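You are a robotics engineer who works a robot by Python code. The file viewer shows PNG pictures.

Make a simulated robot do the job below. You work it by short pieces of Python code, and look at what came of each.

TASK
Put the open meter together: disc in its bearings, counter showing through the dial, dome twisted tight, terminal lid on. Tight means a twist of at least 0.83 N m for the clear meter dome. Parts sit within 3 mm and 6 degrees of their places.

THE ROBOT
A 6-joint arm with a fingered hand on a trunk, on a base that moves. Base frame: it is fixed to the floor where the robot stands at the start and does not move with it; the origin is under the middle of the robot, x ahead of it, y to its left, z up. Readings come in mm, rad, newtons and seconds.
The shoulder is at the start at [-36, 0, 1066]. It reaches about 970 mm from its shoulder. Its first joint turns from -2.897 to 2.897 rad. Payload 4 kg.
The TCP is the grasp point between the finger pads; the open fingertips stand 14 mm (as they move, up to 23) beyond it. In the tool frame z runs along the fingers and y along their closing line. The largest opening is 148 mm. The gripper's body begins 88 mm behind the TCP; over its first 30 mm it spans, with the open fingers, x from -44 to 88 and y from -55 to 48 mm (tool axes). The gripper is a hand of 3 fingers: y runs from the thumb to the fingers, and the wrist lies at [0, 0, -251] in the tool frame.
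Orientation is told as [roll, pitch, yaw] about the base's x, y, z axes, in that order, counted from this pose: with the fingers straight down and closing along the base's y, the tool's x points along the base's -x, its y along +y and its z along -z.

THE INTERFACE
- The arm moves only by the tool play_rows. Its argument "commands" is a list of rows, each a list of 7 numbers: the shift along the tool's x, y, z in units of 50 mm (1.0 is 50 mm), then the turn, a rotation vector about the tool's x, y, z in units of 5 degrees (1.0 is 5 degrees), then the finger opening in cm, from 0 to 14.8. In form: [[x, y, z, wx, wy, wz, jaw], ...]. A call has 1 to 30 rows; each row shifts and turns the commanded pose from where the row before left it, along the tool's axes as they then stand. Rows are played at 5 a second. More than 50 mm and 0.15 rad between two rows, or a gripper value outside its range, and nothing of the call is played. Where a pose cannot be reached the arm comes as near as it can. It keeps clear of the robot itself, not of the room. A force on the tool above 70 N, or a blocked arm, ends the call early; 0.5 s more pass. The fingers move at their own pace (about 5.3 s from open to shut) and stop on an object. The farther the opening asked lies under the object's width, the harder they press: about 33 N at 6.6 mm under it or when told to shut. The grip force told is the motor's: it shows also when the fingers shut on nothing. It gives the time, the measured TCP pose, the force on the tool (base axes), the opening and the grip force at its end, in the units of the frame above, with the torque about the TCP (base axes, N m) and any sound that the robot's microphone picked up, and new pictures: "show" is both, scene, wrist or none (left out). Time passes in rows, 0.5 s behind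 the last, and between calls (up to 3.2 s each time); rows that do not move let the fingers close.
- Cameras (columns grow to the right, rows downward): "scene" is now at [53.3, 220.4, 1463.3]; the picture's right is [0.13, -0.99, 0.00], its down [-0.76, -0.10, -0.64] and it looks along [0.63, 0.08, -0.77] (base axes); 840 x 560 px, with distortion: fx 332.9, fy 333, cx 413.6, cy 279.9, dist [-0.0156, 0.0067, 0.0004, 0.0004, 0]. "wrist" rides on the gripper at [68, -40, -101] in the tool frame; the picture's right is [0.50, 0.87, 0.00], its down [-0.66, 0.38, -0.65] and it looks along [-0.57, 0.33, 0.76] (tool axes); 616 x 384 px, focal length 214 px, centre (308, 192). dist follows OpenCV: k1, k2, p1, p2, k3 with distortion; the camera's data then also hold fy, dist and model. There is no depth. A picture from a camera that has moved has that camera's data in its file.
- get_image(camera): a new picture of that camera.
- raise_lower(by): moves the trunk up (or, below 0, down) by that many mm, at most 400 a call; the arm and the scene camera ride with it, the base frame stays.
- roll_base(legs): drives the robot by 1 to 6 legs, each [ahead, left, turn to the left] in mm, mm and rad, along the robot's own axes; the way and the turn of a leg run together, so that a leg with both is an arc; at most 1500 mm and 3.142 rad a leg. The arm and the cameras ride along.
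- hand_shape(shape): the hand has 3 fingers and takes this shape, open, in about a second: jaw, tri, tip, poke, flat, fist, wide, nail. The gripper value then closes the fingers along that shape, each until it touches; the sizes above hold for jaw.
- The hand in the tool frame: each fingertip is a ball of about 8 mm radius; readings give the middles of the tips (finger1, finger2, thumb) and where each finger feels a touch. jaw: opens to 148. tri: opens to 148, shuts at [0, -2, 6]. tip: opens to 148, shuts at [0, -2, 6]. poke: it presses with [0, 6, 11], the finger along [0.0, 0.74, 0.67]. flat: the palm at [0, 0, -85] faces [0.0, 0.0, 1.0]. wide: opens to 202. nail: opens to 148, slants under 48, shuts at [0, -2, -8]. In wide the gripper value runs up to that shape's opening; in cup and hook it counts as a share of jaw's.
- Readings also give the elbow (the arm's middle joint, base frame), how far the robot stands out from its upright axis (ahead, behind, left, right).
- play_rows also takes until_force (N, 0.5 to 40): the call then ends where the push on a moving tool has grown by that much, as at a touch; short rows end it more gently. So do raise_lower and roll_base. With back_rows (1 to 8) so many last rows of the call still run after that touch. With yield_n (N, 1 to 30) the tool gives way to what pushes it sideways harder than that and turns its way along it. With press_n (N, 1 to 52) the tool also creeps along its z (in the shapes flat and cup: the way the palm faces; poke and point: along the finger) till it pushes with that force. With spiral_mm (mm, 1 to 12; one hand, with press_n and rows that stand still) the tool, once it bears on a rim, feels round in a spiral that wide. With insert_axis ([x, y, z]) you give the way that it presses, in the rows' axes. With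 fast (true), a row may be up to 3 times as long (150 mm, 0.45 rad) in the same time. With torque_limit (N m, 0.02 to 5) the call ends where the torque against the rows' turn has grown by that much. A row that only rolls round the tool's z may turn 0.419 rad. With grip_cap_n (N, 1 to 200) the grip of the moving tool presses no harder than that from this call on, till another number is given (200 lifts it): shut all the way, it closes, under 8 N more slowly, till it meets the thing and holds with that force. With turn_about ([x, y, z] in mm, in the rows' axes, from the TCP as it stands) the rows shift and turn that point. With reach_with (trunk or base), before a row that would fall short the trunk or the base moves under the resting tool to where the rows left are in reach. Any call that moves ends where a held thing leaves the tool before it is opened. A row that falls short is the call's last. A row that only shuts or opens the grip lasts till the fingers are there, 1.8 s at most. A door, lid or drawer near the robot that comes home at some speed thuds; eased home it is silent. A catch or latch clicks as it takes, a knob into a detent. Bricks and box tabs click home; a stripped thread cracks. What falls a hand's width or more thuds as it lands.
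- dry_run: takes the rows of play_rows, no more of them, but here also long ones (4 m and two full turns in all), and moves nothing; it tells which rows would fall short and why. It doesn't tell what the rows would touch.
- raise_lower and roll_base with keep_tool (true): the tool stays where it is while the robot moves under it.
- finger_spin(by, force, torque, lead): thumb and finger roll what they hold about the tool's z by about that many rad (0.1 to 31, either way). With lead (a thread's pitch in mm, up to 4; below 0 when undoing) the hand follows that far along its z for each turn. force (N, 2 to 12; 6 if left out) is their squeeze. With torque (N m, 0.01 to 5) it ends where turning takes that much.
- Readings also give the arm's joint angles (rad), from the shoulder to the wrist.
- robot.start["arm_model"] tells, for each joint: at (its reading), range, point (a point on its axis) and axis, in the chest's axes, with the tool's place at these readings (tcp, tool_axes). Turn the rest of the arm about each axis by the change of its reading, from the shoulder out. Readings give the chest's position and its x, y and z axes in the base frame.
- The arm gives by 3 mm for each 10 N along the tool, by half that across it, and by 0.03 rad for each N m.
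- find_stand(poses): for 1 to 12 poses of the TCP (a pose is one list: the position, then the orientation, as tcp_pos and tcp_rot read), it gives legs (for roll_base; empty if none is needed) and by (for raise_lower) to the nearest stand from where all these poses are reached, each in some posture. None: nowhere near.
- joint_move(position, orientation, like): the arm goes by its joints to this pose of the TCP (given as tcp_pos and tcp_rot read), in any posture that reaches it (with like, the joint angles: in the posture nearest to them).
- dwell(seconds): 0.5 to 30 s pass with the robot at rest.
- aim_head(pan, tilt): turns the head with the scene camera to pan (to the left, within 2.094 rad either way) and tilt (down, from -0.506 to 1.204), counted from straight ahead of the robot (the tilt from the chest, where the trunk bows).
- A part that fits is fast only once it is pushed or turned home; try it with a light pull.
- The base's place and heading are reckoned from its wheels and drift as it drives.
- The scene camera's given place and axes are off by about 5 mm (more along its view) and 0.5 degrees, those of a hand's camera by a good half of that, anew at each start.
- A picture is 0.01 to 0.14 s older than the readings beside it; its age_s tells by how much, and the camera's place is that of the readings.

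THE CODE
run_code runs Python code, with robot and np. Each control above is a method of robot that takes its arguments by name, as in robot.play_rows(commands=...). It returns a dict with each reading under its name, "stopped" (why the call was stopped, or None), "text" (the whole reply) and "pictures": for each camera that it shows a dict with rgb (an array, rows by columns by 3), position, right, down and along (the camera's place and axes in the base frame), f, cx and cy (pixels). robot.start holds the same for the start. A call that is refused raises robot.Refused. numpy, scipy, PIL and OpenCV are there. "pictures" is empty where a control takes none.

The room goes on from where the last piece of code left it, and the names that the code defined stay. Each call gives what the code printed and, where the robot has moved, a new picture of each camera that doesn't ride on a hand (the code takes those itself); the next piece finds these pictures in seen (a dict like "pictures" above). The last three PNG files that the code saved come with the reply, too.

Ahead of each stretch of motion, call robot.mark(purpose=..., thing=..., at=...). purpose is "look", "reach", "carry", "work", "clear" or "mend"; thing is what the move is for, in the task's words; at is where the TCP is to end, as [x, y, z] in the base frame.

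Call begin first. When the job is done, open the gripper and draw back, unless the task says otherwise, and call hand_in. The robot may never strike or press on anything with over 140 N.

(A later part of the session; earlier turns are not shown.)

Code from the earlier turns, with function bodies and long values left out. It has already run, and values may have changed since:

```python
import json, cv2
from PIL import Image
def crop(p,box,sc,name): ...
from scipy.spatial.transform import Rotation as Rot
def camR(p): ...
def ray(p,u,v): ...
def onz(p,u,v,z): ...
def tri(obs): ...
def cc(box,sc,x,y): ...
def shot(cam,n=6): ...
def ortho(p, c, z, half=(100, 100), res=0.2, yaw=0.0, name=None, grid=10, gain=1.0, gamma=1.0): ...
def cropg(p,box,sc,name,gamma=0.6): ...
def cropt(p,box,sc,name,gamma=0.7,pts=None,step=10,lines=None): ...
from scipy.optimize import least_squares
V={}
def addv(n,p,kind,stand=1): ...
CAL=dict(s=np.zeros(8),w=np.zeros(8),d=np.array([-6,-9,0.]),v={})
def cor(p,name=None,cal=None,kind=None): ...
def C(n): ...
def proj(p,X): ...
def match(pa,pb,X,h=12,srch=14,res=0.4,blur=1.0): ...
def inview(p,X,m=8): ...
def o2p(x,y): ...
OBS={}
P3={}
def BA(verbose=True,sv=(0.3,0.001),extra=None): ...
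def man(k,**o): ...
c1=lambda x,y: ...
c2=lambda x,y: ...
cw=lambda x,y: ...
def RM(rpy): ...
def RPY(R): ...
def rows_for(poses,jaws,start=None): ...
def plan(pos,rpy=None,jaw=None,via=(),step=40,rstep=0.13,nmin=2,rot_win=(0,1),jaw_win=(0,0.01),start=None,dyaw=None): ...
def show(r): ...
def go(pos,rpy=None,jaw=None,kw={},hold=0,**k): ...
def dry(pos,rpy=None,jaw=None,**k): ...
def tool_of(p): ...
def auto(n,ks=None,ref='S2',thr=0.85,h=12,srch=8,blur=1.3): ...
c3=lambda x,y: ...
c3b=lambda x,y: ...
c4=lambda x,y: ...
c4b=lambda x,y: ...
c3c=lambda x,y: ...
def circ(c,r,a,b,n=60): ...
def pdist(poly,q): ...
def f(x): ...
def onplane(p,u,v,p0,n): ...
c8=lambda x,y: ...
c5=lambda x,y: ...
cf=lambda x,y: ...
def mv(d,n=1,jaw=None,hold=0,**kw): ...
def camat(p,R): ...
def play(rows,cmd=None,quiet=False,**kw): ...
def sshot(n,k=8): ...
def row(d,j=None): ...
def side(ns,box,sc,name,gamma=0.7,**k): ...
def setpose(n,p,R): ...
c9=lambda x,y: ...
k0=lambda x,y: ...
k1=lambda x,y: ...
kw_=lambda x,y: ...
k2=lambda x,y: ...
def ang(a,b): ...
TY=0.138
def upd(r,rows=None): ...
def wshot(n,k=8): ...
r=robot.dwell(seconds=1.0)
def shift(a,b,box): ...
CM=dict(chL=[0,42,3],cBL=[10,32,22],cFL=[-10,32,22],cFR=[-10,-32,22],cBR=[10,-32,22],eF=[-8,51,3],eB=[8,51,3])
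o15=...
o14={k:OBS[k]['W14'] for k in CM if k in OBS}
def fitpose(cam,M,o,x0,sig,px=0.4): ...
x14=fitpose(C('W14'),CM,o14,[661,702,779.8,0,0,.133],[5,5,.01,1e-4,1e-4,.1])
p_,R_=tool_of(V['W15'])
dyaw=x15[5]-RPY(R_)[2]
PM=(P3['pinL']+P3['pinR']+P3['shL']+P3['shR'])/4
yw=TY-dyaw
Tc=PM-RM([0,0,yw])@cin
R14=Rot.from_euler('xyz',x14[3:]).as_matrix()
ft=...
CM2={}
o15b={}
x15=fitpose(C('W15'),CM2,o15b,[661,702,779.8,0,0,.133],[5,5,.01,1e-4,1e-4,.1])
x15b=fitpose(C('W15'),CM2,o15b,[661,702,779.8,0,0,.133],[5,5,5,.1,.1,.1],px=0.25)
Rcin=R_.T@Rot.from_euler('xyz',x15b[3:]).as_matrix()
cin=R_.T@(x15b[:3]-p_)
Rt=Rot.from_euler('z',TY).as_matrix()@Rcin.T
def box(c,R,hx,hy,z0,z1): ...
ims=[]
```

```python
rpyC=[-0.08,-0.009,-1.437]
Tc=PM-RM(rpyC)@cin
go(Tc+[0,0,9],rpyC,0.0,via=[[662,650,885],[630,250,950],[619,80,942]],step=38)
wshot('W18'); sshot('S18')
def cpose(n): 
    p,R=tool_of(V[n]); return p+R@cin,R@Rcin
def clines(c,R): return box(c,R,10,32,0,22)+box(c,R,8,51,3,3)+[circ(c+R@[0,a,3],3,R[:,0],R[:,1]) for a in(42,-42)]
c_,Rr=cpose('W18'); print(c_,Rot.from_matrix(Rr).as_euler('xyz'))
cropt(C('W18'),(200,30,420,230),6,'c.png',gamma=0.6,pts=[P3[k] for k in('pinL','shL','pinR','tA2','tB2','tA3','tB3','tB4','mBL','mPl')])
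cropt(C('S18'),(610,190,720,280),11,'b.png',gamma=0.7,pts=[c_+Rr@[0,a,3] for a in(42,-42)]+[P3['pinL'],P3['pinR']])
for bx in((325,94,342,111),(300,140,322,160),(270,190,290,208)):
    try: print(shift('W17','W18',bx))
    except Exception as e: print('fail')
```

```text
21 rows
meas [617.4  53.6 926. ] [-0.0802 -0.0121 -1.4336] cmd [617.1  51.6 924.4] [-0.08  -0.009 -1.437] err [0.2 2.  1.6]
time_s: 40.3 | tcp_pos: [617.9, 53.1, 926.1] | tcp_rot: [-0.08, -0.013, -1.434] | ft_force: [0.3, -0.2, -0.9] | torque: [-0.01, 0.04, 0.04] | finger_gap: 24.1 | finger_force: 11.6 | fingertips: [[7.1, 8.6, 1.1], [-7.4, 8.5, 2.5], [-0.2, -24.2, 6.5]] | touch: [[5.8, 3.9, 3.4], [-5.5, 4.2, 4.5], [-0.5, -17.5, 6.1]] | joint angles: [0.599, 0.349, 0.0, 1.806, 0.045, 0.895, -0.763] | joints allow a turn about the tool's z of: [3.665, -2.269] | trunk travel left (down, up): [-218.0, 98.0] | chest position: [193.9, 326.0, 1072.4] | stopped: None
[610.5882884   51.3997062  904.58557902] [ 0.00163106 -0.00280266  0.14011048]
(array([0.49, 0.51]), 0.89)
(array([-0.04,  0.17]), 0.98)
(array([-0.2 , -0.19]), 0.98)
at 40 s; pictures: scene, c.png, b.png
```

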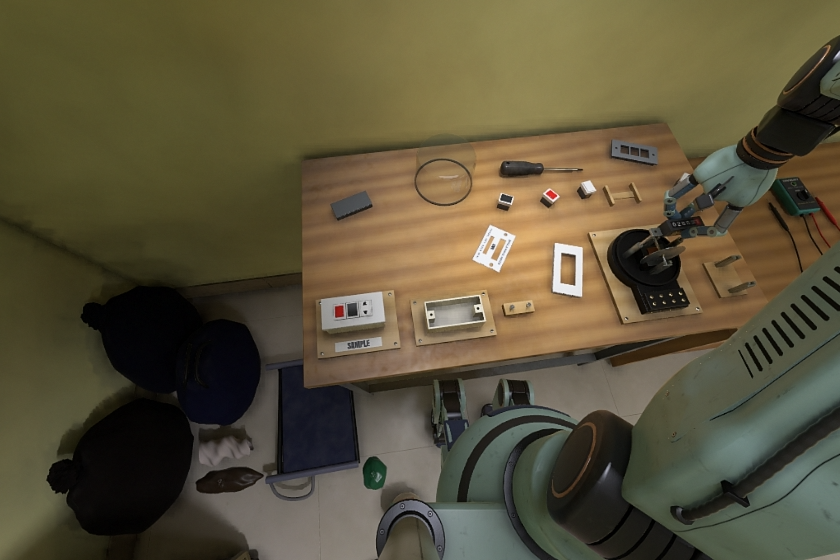

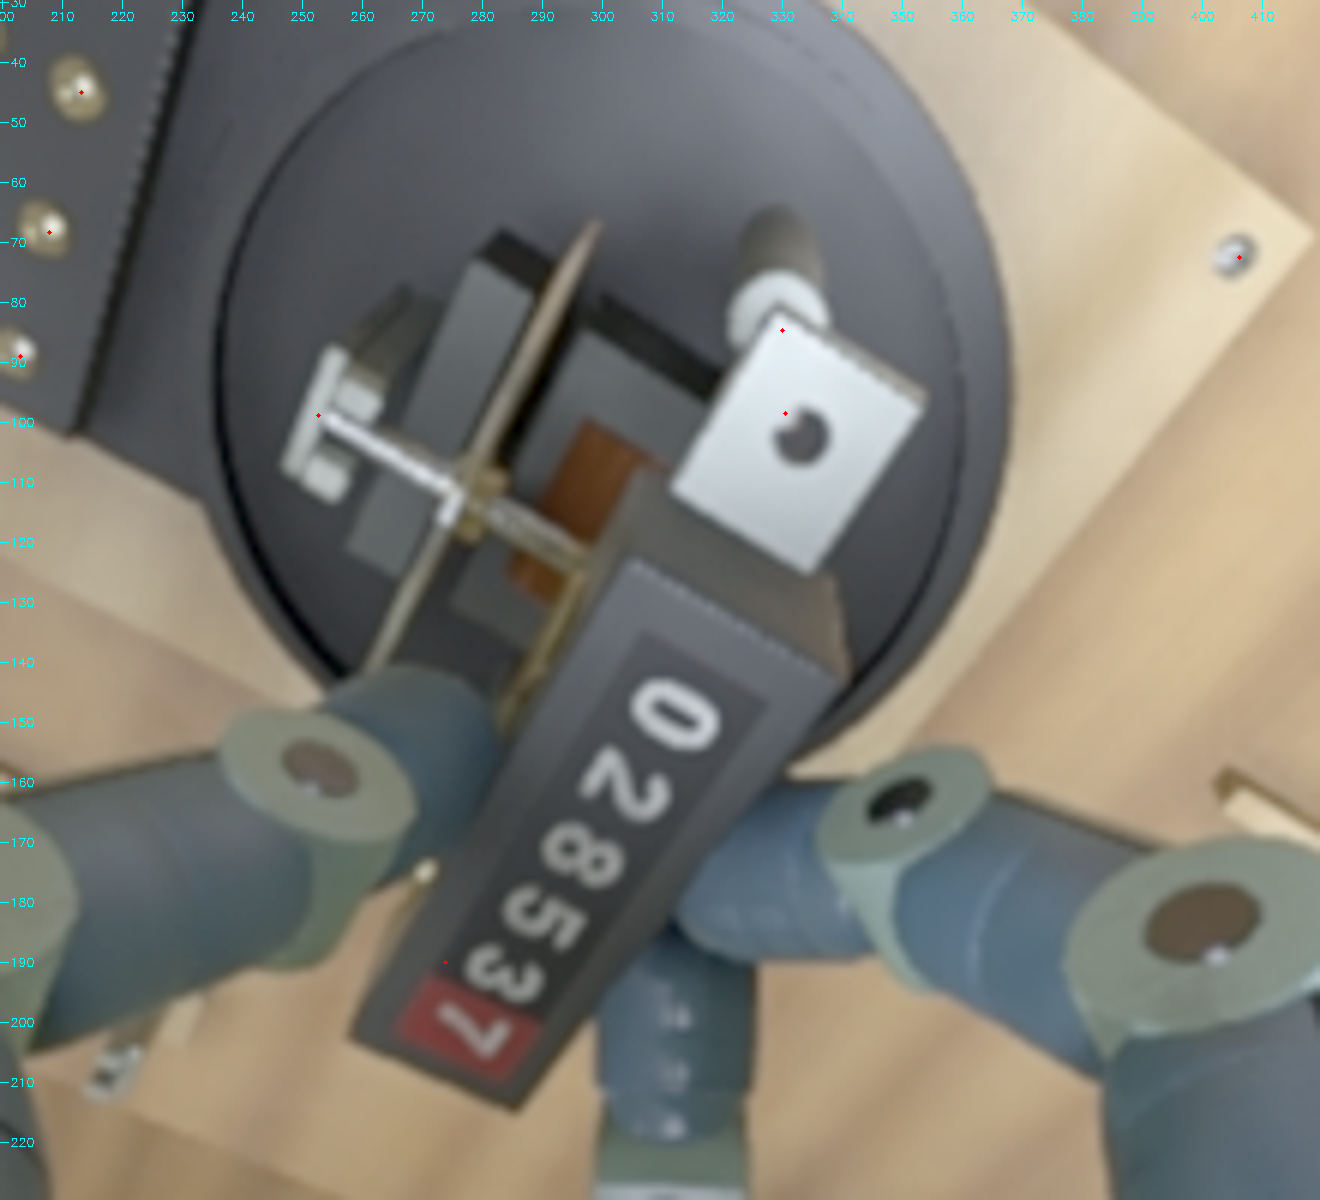

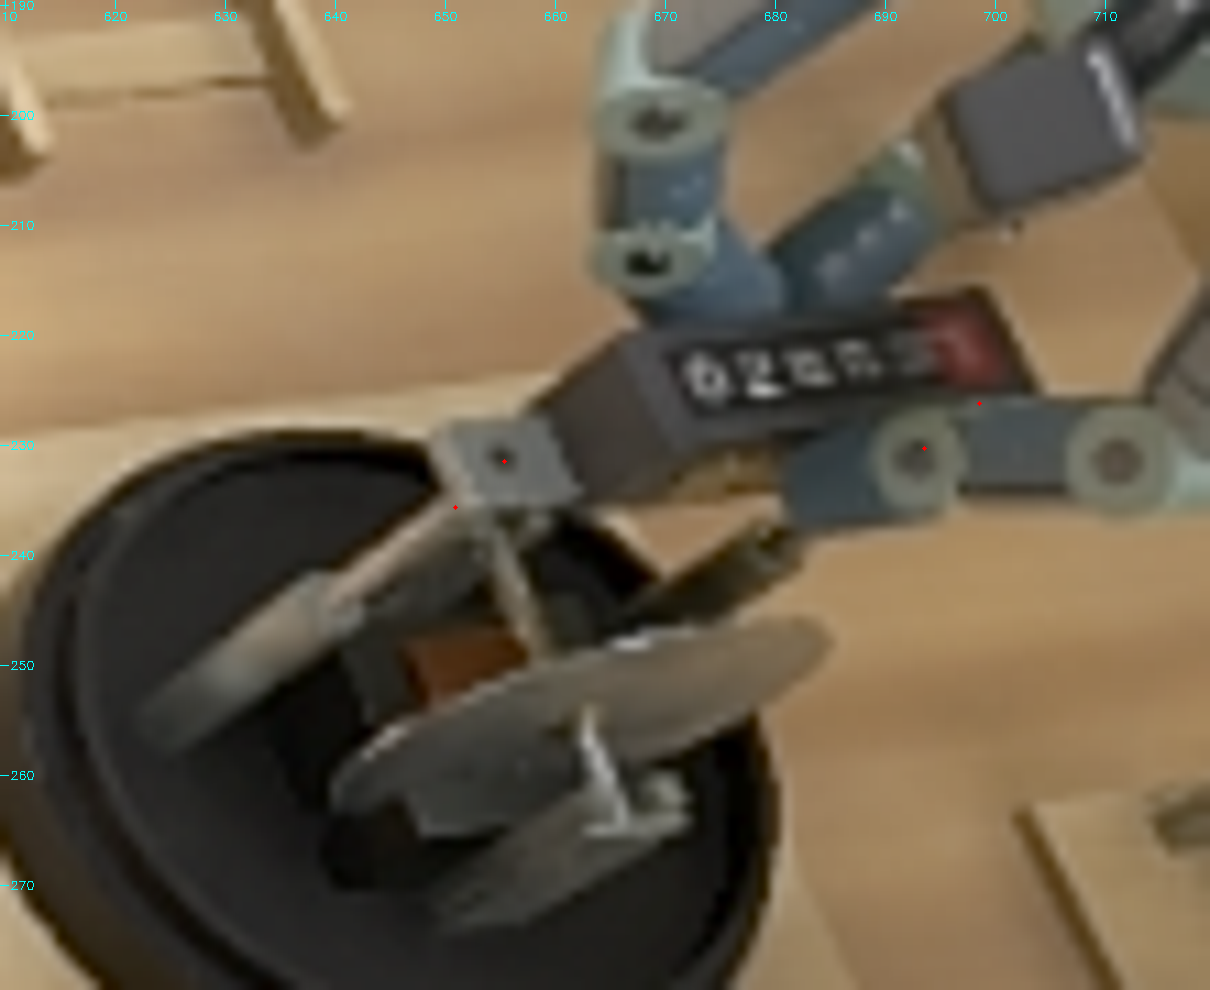

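```python
for k,a in dict(tB2=(77,90),tB3=(44,230),tB4=(15,354),mBL=(1234,256),bdBL=(1318,235),mPl=(314,409),lowA=(476,259),coreA=(583,327),tcBR=(66,437),shL=(779,324)).items(): man(k,W18=c8(*a))
def relocal(n,extra={}):
    o={k:OBS[k][n] for k in OBS if n in OBS[k]}; o.update(extra); ks=list(o); Pm=np.array([P3[k] for k in ks]); uv=np.array([o[k] for k in ks]); sig=np.array([.6]*3+[.0012]*3)
    def f(x):
        CAL['v'][n]=x; return np.r_[((proj(C(n),Pm)-uv)/0.35).ravel(),x/sig]
    r=least_squares(f,np.zeros(6),x_scale=sig); CAL['v'][n]=r.x; print(n,r.x.round(4),dict(zip(ks,(r.fun[:-6]*.35).round(1).reshape(-1,2).tolist())))
BA(verbose=['pinL','pinR','shL','shR'],sv=(0.45,0.001))
s18=lambda x,y:cc((610,190),11,x,y)
o18=dict(o15b); o18.update(chL=c8(802,436),eF=c8(779,309),eB=c8(927,408),cFL=c8(629,559),cBL=c8(840,684),cFR=c8(346,1037),cBR=c8(516,1114))
for k in('d0','d2','d8','d5','d3','d7'):
    u,v=o15b[k]; sh=shift('W15','W18',(int(u)-6,int(v)-5,int(u)+7,int(v)+6))[0]; o18[k]=o15b[k]+sh
CM3=dict(CM2); CM3['chL']=np.array([0,42,1.5]); CM3['eF']=np.array([-8.2,50.3,2.8]);CM3['eB']=np.array([8.2,50.3,2.8])
os18=dict(chL=s18(499,458),d0=s18(709,377),d2=s18(763,372),cBR=s18(985,285),cBL=s18(624,334),eF=s18(483,509),eB=s18(447,424))
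def fit2(M,obs,x0,sig):
    x0=np.array(x0,float); sig=np.array(sig,float)
    def f(x):
        Rr=Rot.from_euler('xyz',x[3:]).as_matrix()
        return np.concatenate([((proj(C(n),np.array([M[k] for k in o],float)@Rr.T+x[:3])-np.array(list(o.values())))/px).ravel() for n,o,px in obs]+[(x-x0)/sig])
    r=least_squares(f,x0,x_scale=sig); print(r.x[:3].round(2),r.x[3:].round(4),'sd',np.sqrt(np.diag(np.linalg.inv(r.jac.T@r.jac))).round(3),'res',r.fun[:-6].round(1)); return r.x
x18=fit2(CM3,[('W18',o18,0.3),('S18',os18,0.4)],np.r_[c_,0,0,TY],[3,3,3,.02,.02,.03])
R18=Rot.from_euler('xyz',x18[3:]).as_matrix()
for a,k in((42,'L'),(-42,'R')): print(k,(x18[:3]+R18@[0,a,0]).round(2),P3['pin'+k].round(2),P3['sh'+k].round(2))
```

```text
s [ 2.5808  1.5566  9.149  -0.0038 -0.0001 -0.0056  0.0018  0.0006] 
w [ 1.847   0.9382 -0.5348 -0.0011  0.0009  0.0007  0.0024 -0.0017] 
 sd [0.7244 1.3092 1.6373 0.0015 0.0016 0.001  0.0024 0.0017] 
d [-1.4032  0.258   0.0003]
S0 25 rms 0.22 [ 0.1343  0.0344 -0.0644 -0.0002 -0.0001 -0.0002] []
S1 55 rms 0.24 [-0.0629 -0.0757  0.1135  0.0002 -0.0002 -0.    ] []
W0 13 rms 0.36 [-0.0721  0.0415 -0.263   0.0001  0.0006  0.0002] []
S2 64 rms 0.36 [-0.0482  0.027  -0.0664  0.      0.0004  0.0003] [('hub', np.float64(1.1))]
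W2 24 rms 0.26 [ 0.0174 -0.0689 -0.0675 -0.0002 -0.0002 -0.0001] []
W3 30 rms 0.31 [ 0.2607  0.4926  0.1038  0.0006 -0.0006 -0.0009] []
W4 8 rms 0.21 [-0.1898 -0.1553 -0.2068 -0.0003  0.0006  0.    ] []
W5 2 rms 0.15 [-0.2226  0.0675 -0.0207  0.0001  0.0002  0.0001] []
W6 3 rms 0.18 [ 0.1793  0.0952 -0.2279  0.0001 -0.0001  0.    ] []
W7 3 rms 0.17 [-0.0508  0.0819 -0.0467  0.0001  0.0001  0.0001] []
W8 23 rms 0.25 [-0.0086  0.4536  0.4888 -0.0002  0.0004  0.0008] []
W9 12 rms 0.24 [-0.0387 -0.4801  0.0309 -0.0003 -0.0001  0.0001] []
W12 8 rms 0.23 [ 0.0235 -0.1042  0.1    -0.0003 -0.0003  0.0003] []
W13 24 rms 0.26 [-0.1779 -0.3714  0.1873 -0.0003 -0.0001 -0.0005] []
W14 12 rms 0.1 [-0.0912  0.0623  0.0058 -0.      0.0003 -0.0001] []
W18 10 rms 0.36 [ 0.3477 -0.1002 -0.0666  0.0003 -0.0006 -0.    ] []
pinR [616.2   8.  893.7] [0.8 0.9 2.1] 5
pinL [604.6  91.1 892.8] [0.7 0.7 2. ] 7
shR [615.9   8.  858. ] [0.9 1.1 2.3] 4
shL [604.3  91.2 858.9] [0.7 0.7 2. ] 8
[611.    51.73 905.26] [ 0.0069 -0.0072  0.1411] sd [0.15  0.123 0.181 0.004 0.007 0.002] res [-0.6  1.8 -0.9  1.8 -1.   1.2 -0.8  0.3 -0.1 -0.5  0.5 -1.1 -0.2  1.4 -0.6 -2.2  0.8  0.  -0.2  2.2  0.5 -0.7 -1.5 -2.1  2.8  1.  -0.3  0.9 -1.1  1.2 -1.7
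  1.2 -0.9  1.6 -2.   0.5 -1.6 -0.4 -2.4 -0.7]
L [605.09  93.31 905.55] [604.6   91.12 892.83] [604.3   91.21 858.93]
R [616.9   10.15 904.97] [616.21   8.01 893.71] [615.87   8.05 858.04]
at 40 s; pictures: none, as the robot has not moved
```

```python
play([row([-0.3,-1.1,-2.5]),row([-0.3,-1.0,-3]),row([0,0,-2]),row([0,0,-1.5])],until_force=2.0)
wshot('W19'); sshot('S19')
side(['W18','W19'],(305,60,360,130),12,'a.png',gamma=0.9,pts=[P3['pinL'],P3['shL']])
cropt(C('S19'),(610,190,720,280),11,'b.png',gamma=0.7)
```

```text
meas [618.8  50.5 916.5] [-0.0807 -0.0137 -1.4339] cmd [616.8  51.5 917. ] [-0.08  -0.009 -1.437] err [ 2.  -1.  -0.5]
time_s: 41.4 | tcp_pos: [619.0, 50.8, 917.1] | tcp_rot: [-0.08, -0.013, -1.434] | ft_force: [-0.4, -0.3, -0.4] | torque: [0.01, -0.01, 0.02] | finger_gap: 24.1 | finger_force: 12.3 | fingertips: [[7.1, 8.6, 1.1], [-7.4, 8.5, 2.5], [-0.2, -24.2, 6.5]] | touch: [[5.1, 3.5, 3.8], [-5.6, 3.7, 4.1], [-0.3, -18.5, 5.9]] | joint angles: [0.602, 0.367, 0.0, 1.81, 0.045, 0.874, -0.766] | joints allow a turn about the tool's z of: [3.665, -2.094] | trunk travel left (down, up): [-218.0, 98.0] | chest position: [194.0, 325.9, 1072.4] | stopped: None
at 41 s; pictures: scene, a.png, b.png
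```

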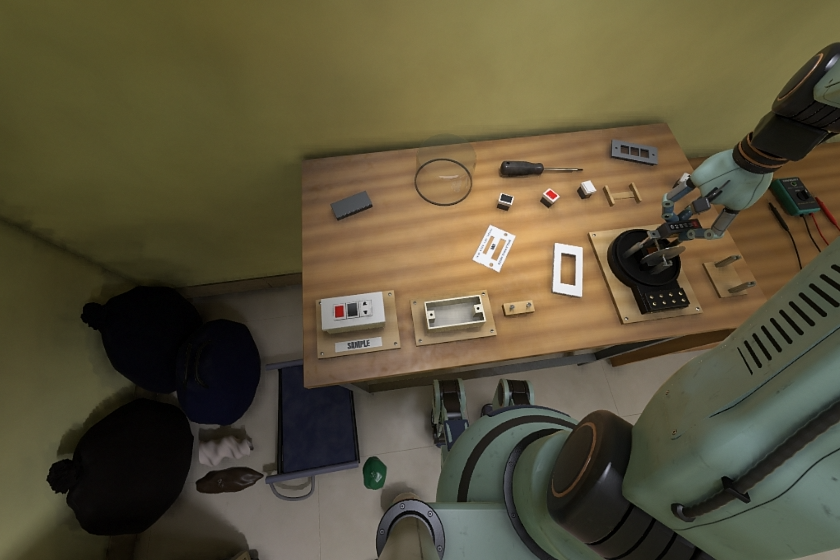

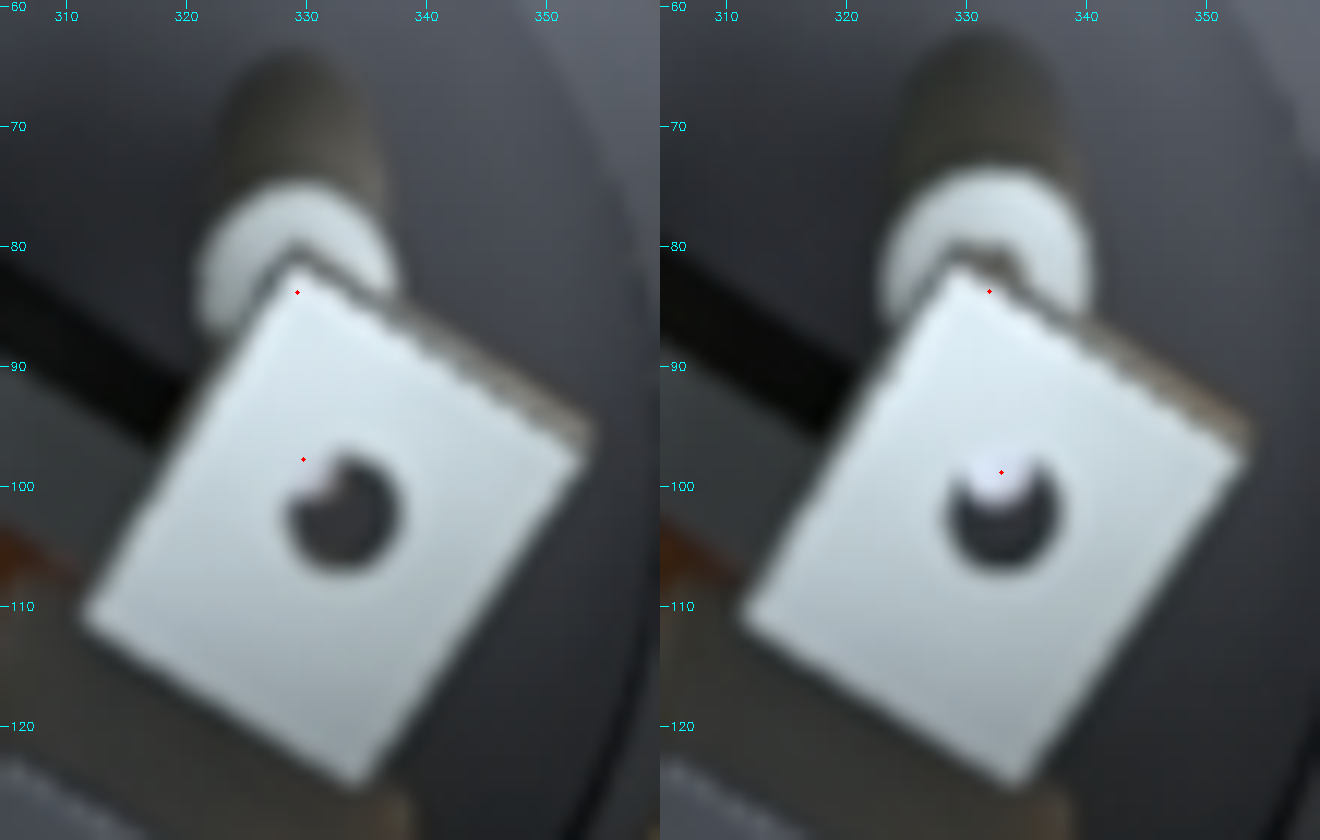

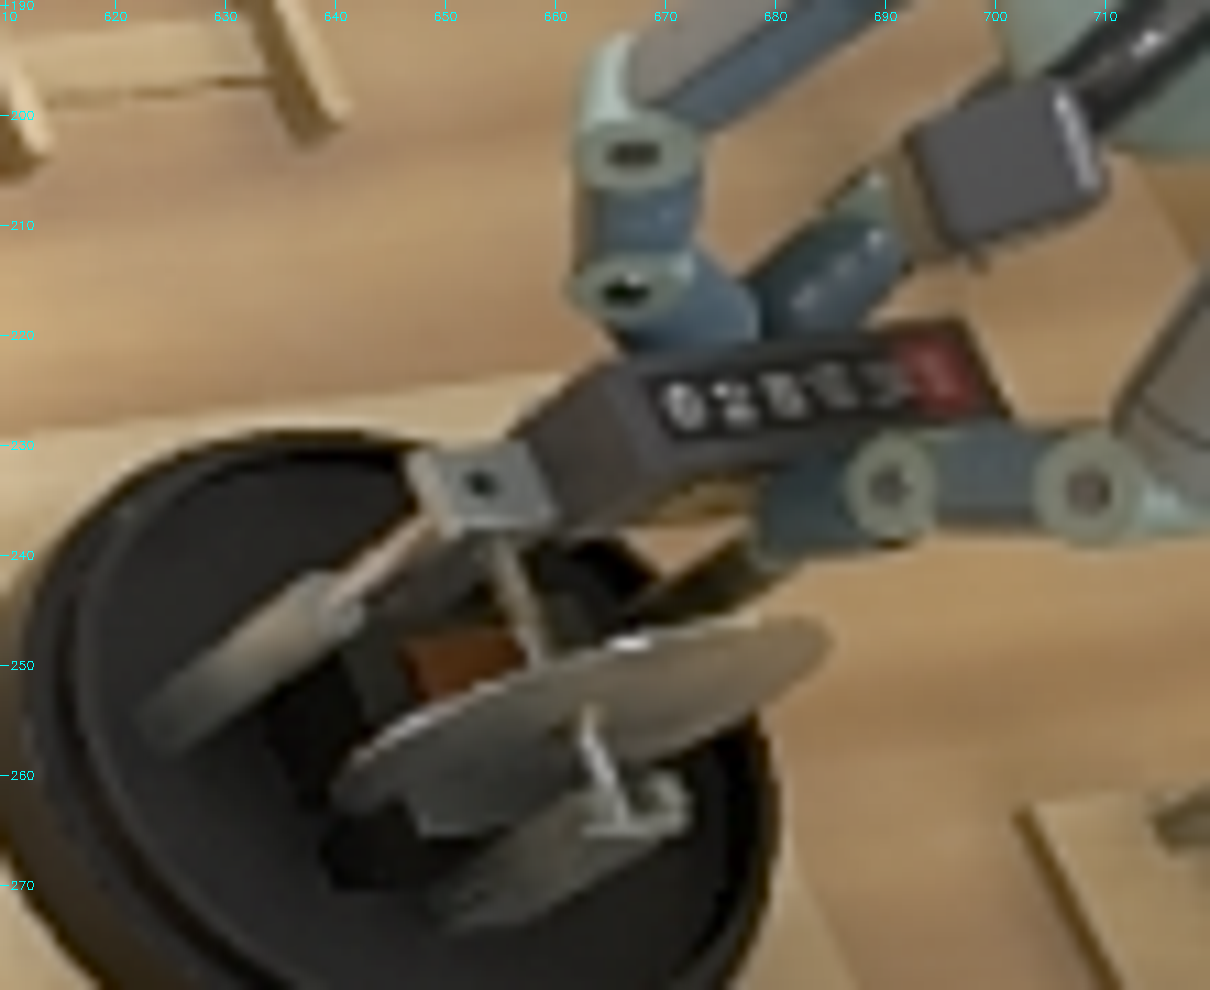

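```python
play([row([-0.4,0.3,-1.0])]+[row([0,0,-1.2])]*5+[row([0,0,-2.5])]*4,until_force=2.0)
wshot('W20'); sshot('S20')
cropt(C('W20'),(200,30,420,230),6,'a.png',gamma=0.7,pts=[P3['pinL'],P3['pinR']])
cropt(C('S20'),(610,190,720,280),11,'b.png',gamma=0.7)
```

```text
meas [617.6  49.8 904.8] [-0.0822 -0.0117 -1.4326] cmd [617.4  51.3 899.8] [-0.08  -0.009 -1.437] err [ 0.2 -1.5  5. ]
time_s: 43.9 | tcp_pos: [616.6, 50.5, 904.7] | tcp_rot: [-0.083, -0.012, -1.432] | ft_force: [-2.4, 0.5, -1.3] | torque: [0.02, 0.04, -0.02] | finger_gap: 24.0 | finger_force: 12.7 | fingertips: [[7.1, 8.6, 1.1], [-7.4, 8.5, 2.5], [-0.2, -24.2, 6.5]] | touch: [[5.6, 4.8, 2.5], [-6.0, 3.5, 2.8], [-0.3, -20.0, 5.6]] | joint angles: [0.599, 0.387, 0.0, 1.815, 0.044, 0.848, -0.763] | joints allow a turn about the tool's z of: [3.665, -2.094] | trunk travel left (down, up): [-218.0, 98.0] | chest position: [193.7, 326.0, 1072.4] | stopped in row 10: the force on the tool changed by as much as was asked; the commanded pose now lies on the row's line, as far along as the tool got | stopped: stopped in row 10: the force on the tool changed by as much as was asked; the commanded pose now lies on the row's line, as far along as the tool got
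at 44 s; pictures: scene, a.png, b.png
```

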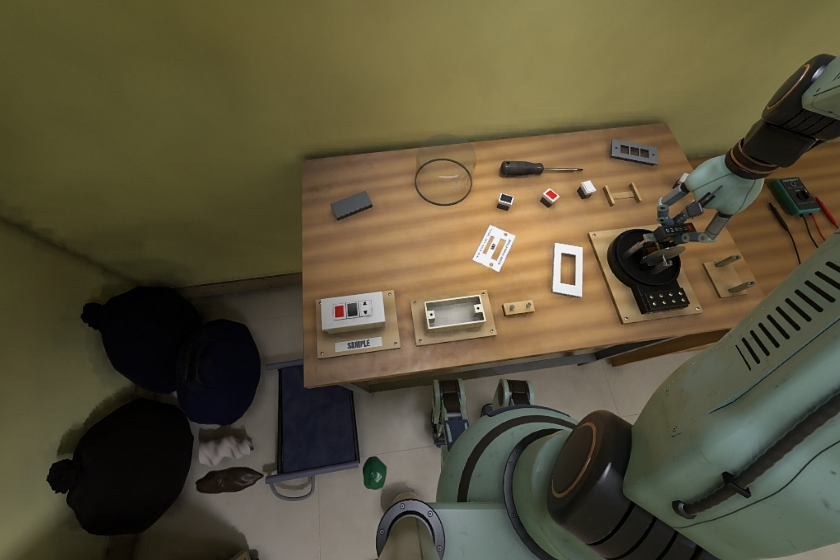

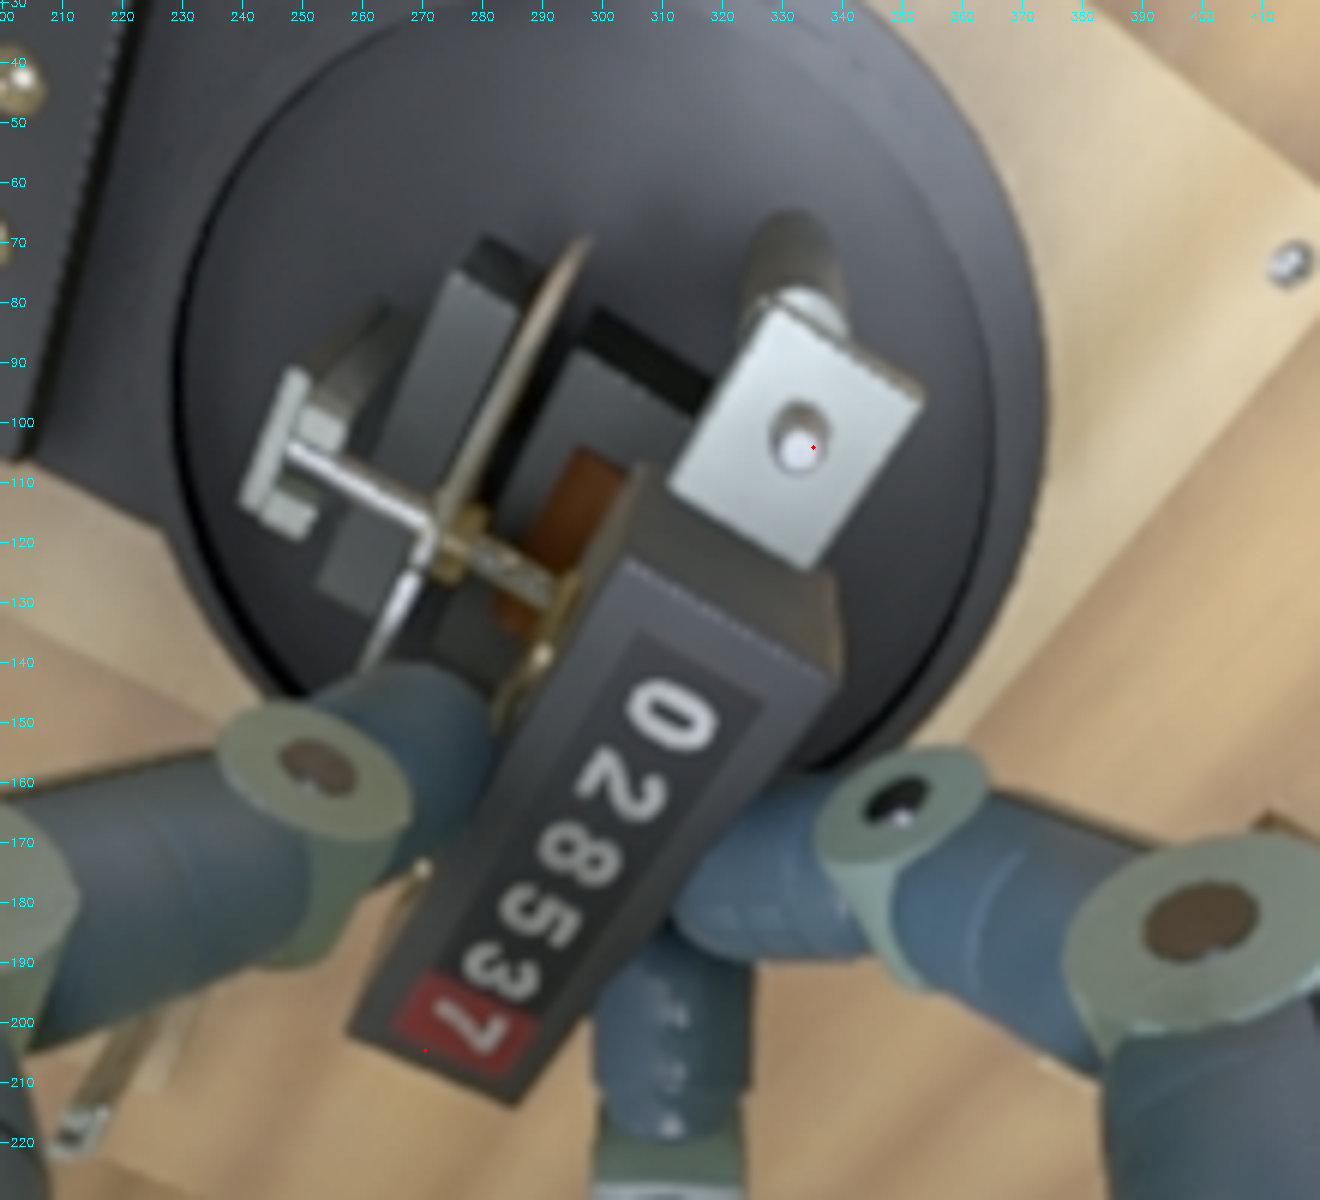

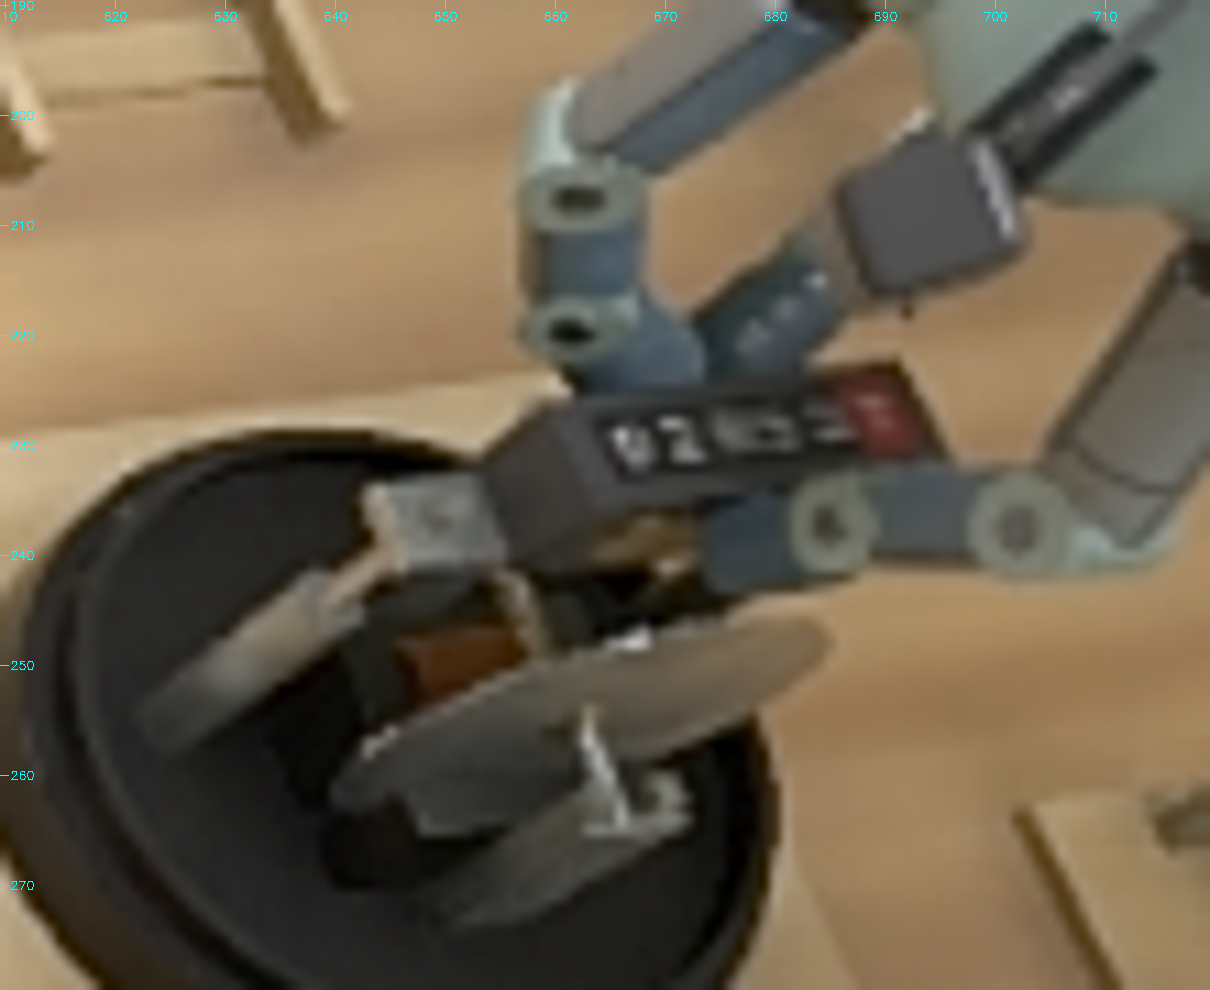

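```python
play([row([-0.6,0.1,-1.0]),row([-0.2,0,-1.5]),row([-0.1,0,-1.5]),row([0,0,-1.2])],until_force=3.5)
wshot('W21'); sshot('S21')
cropt(C('W21'),(200,30,420,230),6,'a.png',gamma=0.7,pts=[P3['pinL'],P3['pinR']])
cropt(C('S21'),(610,190,720,280),11,'b.png',gamma=0.7)
```

```text
meas [618.8  49.7 899.8] [-0.0796 -0.0114 -1.4337] cmd [616.7  49.9 899.6] [-0.08  -0.009 -1.437] err [ 2.1 -0.1  0.2]
time_s: 45.0 | tcp_pos: [619.0, 50.1, 899.7] | tcp_rot: [-0.08, -0.011, -1.433] | ft_force: [-0.8, 0.6, -0.2] | torque: [0.05, 0.0, -0.02] | finger_gap: 24.0 | finger_force: 12.2 | fingertips: [[7.1, 8.6, 1.1], [-7.4, 8.5, 2.5], [-0.2, -24.2, 6.5]] | touch: [[5.8, 3.9, 4.5], [-6.9, 4.0, 3.2], [0.3, -20.1, 6.3]] | joint angles: [0.6, 0.396, 0.0, 1.819, 0.047, 0.836, -0.766] | joints allow a turn about the tool's z of: [3.665, -2.094] | trunk travel left (down, up): [-218.0, 98.0] | chest position: [193.9, 326.0, 1072.4] | stopped: None
at 45 s; pictures: scene, a.png, b.png
```

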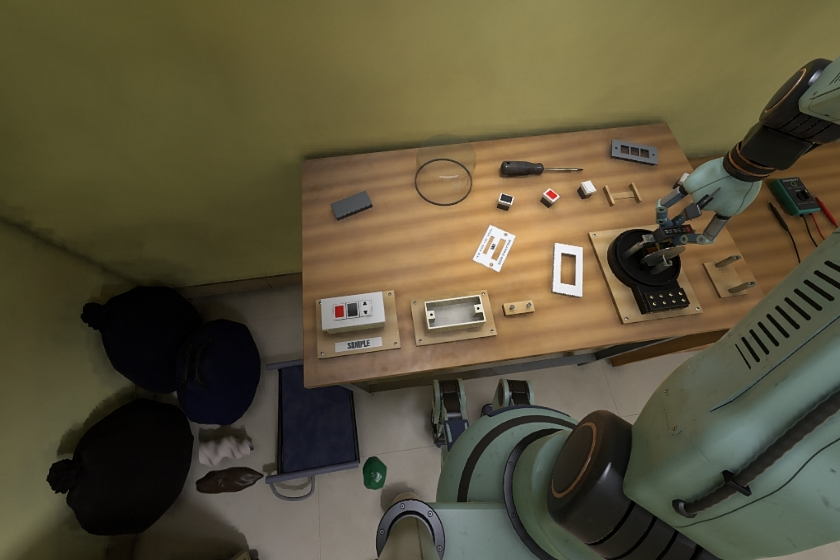

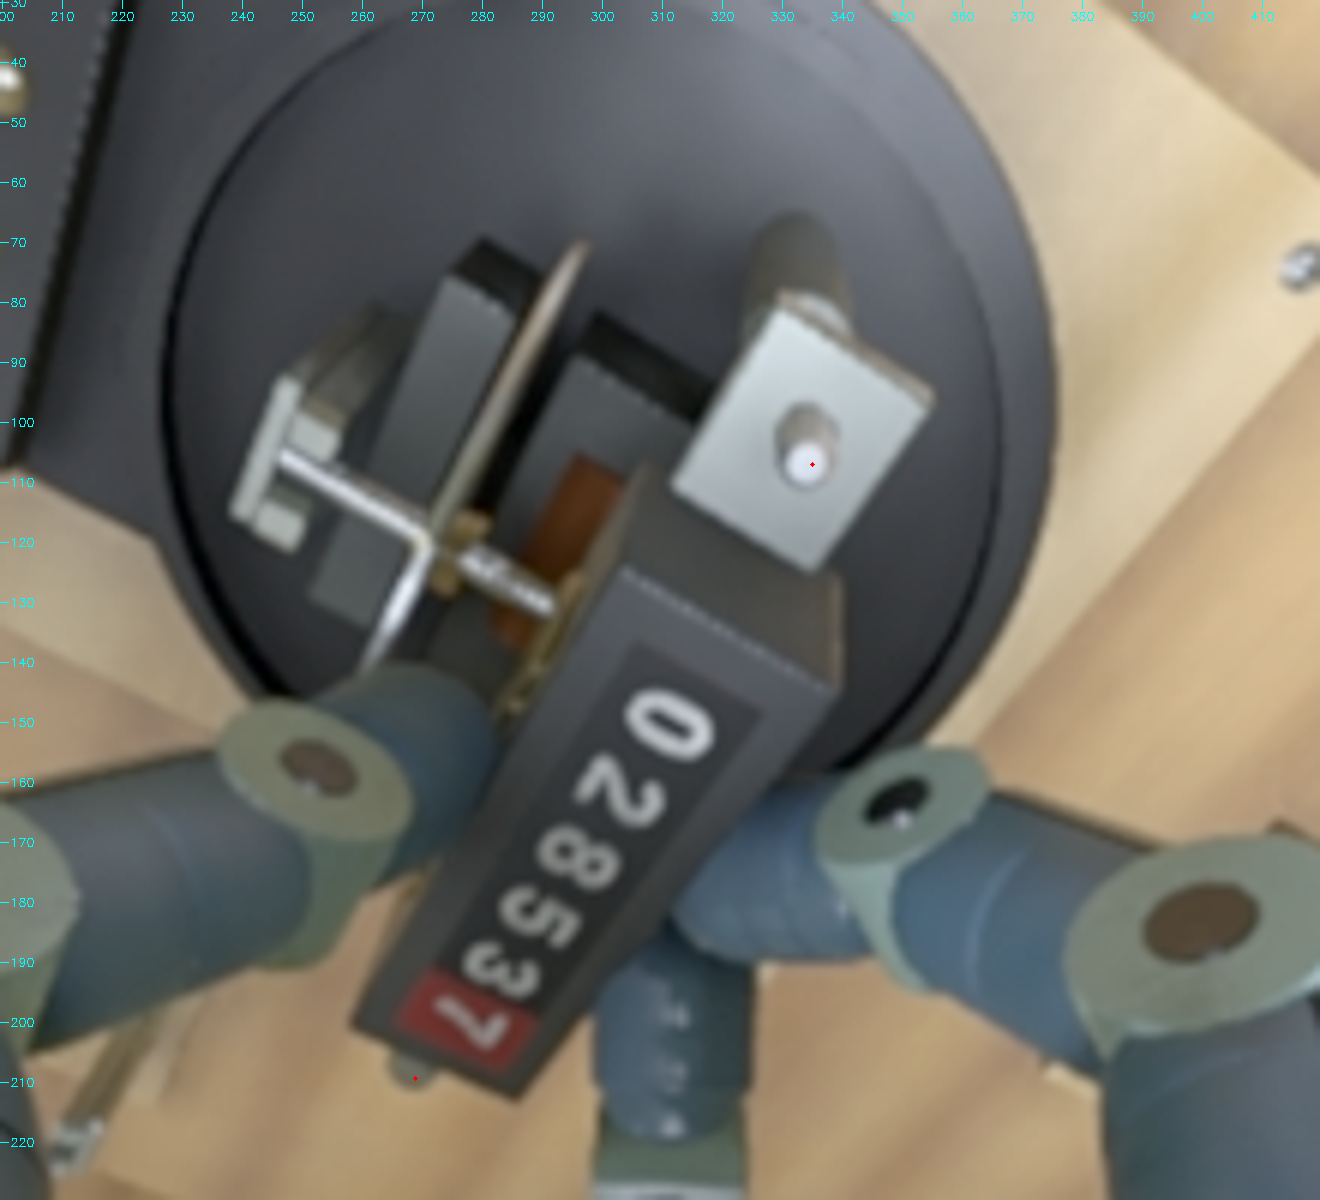

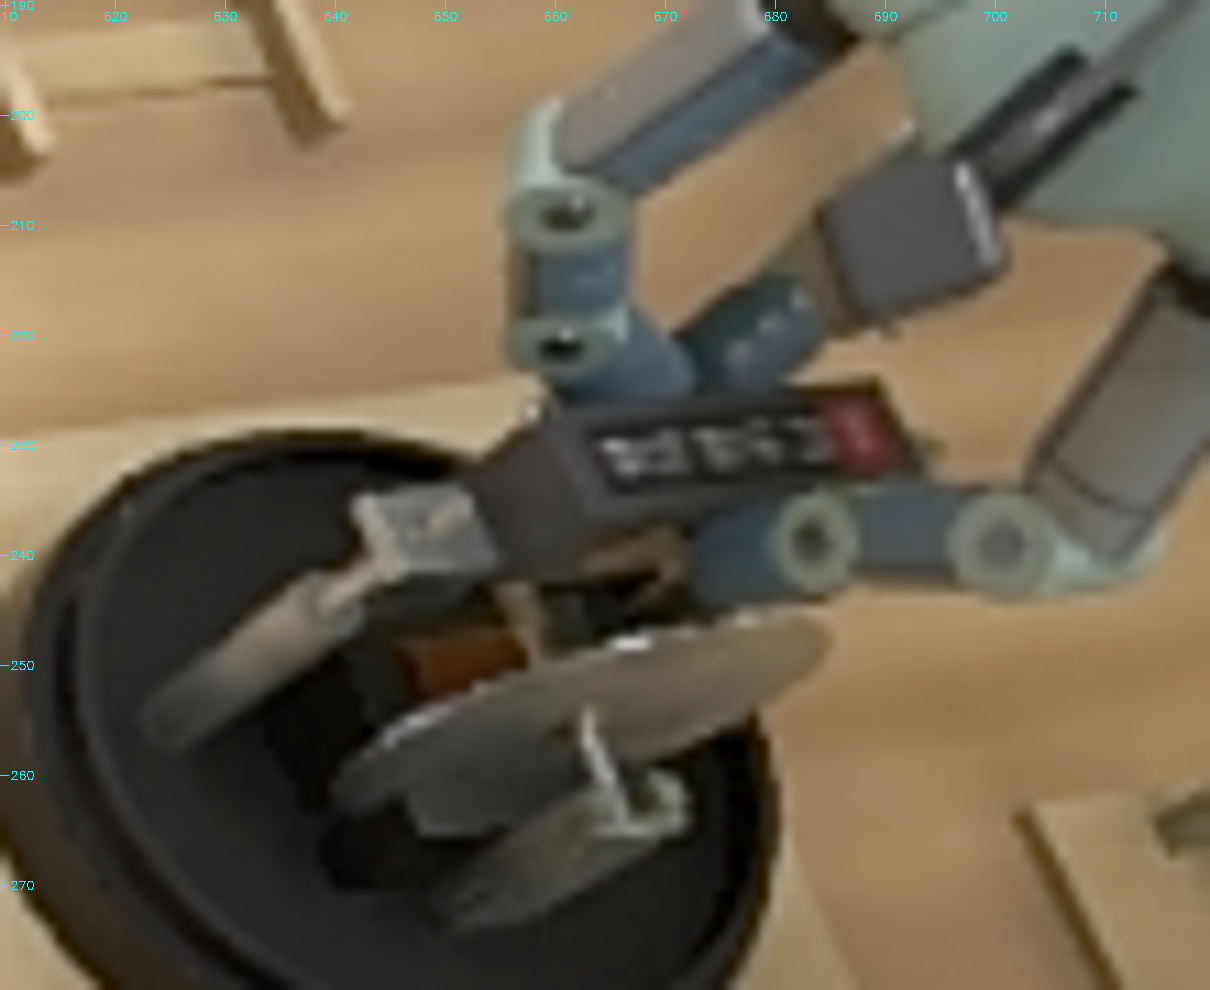

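```python
robot.mark(purpose='clear',thing='counter',at=[617,50,915])
play([row([0,0,0],4.0)]*2+[row([0,0,4],4.4),row([0,0,7],5.0),row([0,0,4],5.5)])
wshot('W22'); sshot('S22')
c_=np.r_[PM[:2],858.3]; Rr=Rot.from_euler('z',TY).as_matrix()
cropt(C('W22'),(200,30,420,230),6,'a.png',gamma=0.7,lines=box(c_,Rr,10,32,22,22))
cropt(C('S22'),(610,190,720,280),11,'b.png',gamma=0.7,lines=box(c_,Rr,10,32,22,22))
```

```text
meas [617.2  51.1 915.5] [-0.0802 -0.0146 -1.4329] cmd [617.8  49.8 914.7] [-0.08  -0.009 -1.437] err [-0.6  1.3  0.8]
time_s: 47.0 | tcp_pos: [616.4, 50.9, 915.1] | tcp_rot: [-0.08, -0.016, -1.433] | ft_force: [-0.1, 0.3, 0.1] | torque: [0.01, 0.0, 0.0] | finger_gap: 54.2 | finger_force: 0.0 | fingertips: [[31.6, 17.7, 6.8], [-31.4, 18.0, 6.2], [-0.1, -34.8, 6.1]] | joint angles: [0.602, 0.367, 0.0, 1.815, 0.045, 0.867, -0.766] | joints allow a turn about the tool's z of: [3.665, -2.094] | trunk travel left (down, up): [-218.0, 98.0] | chest position: [193.9, 326.0, 1072.4] | stopped: None
at 47 s; pictures: scene, a.png, b.png
```

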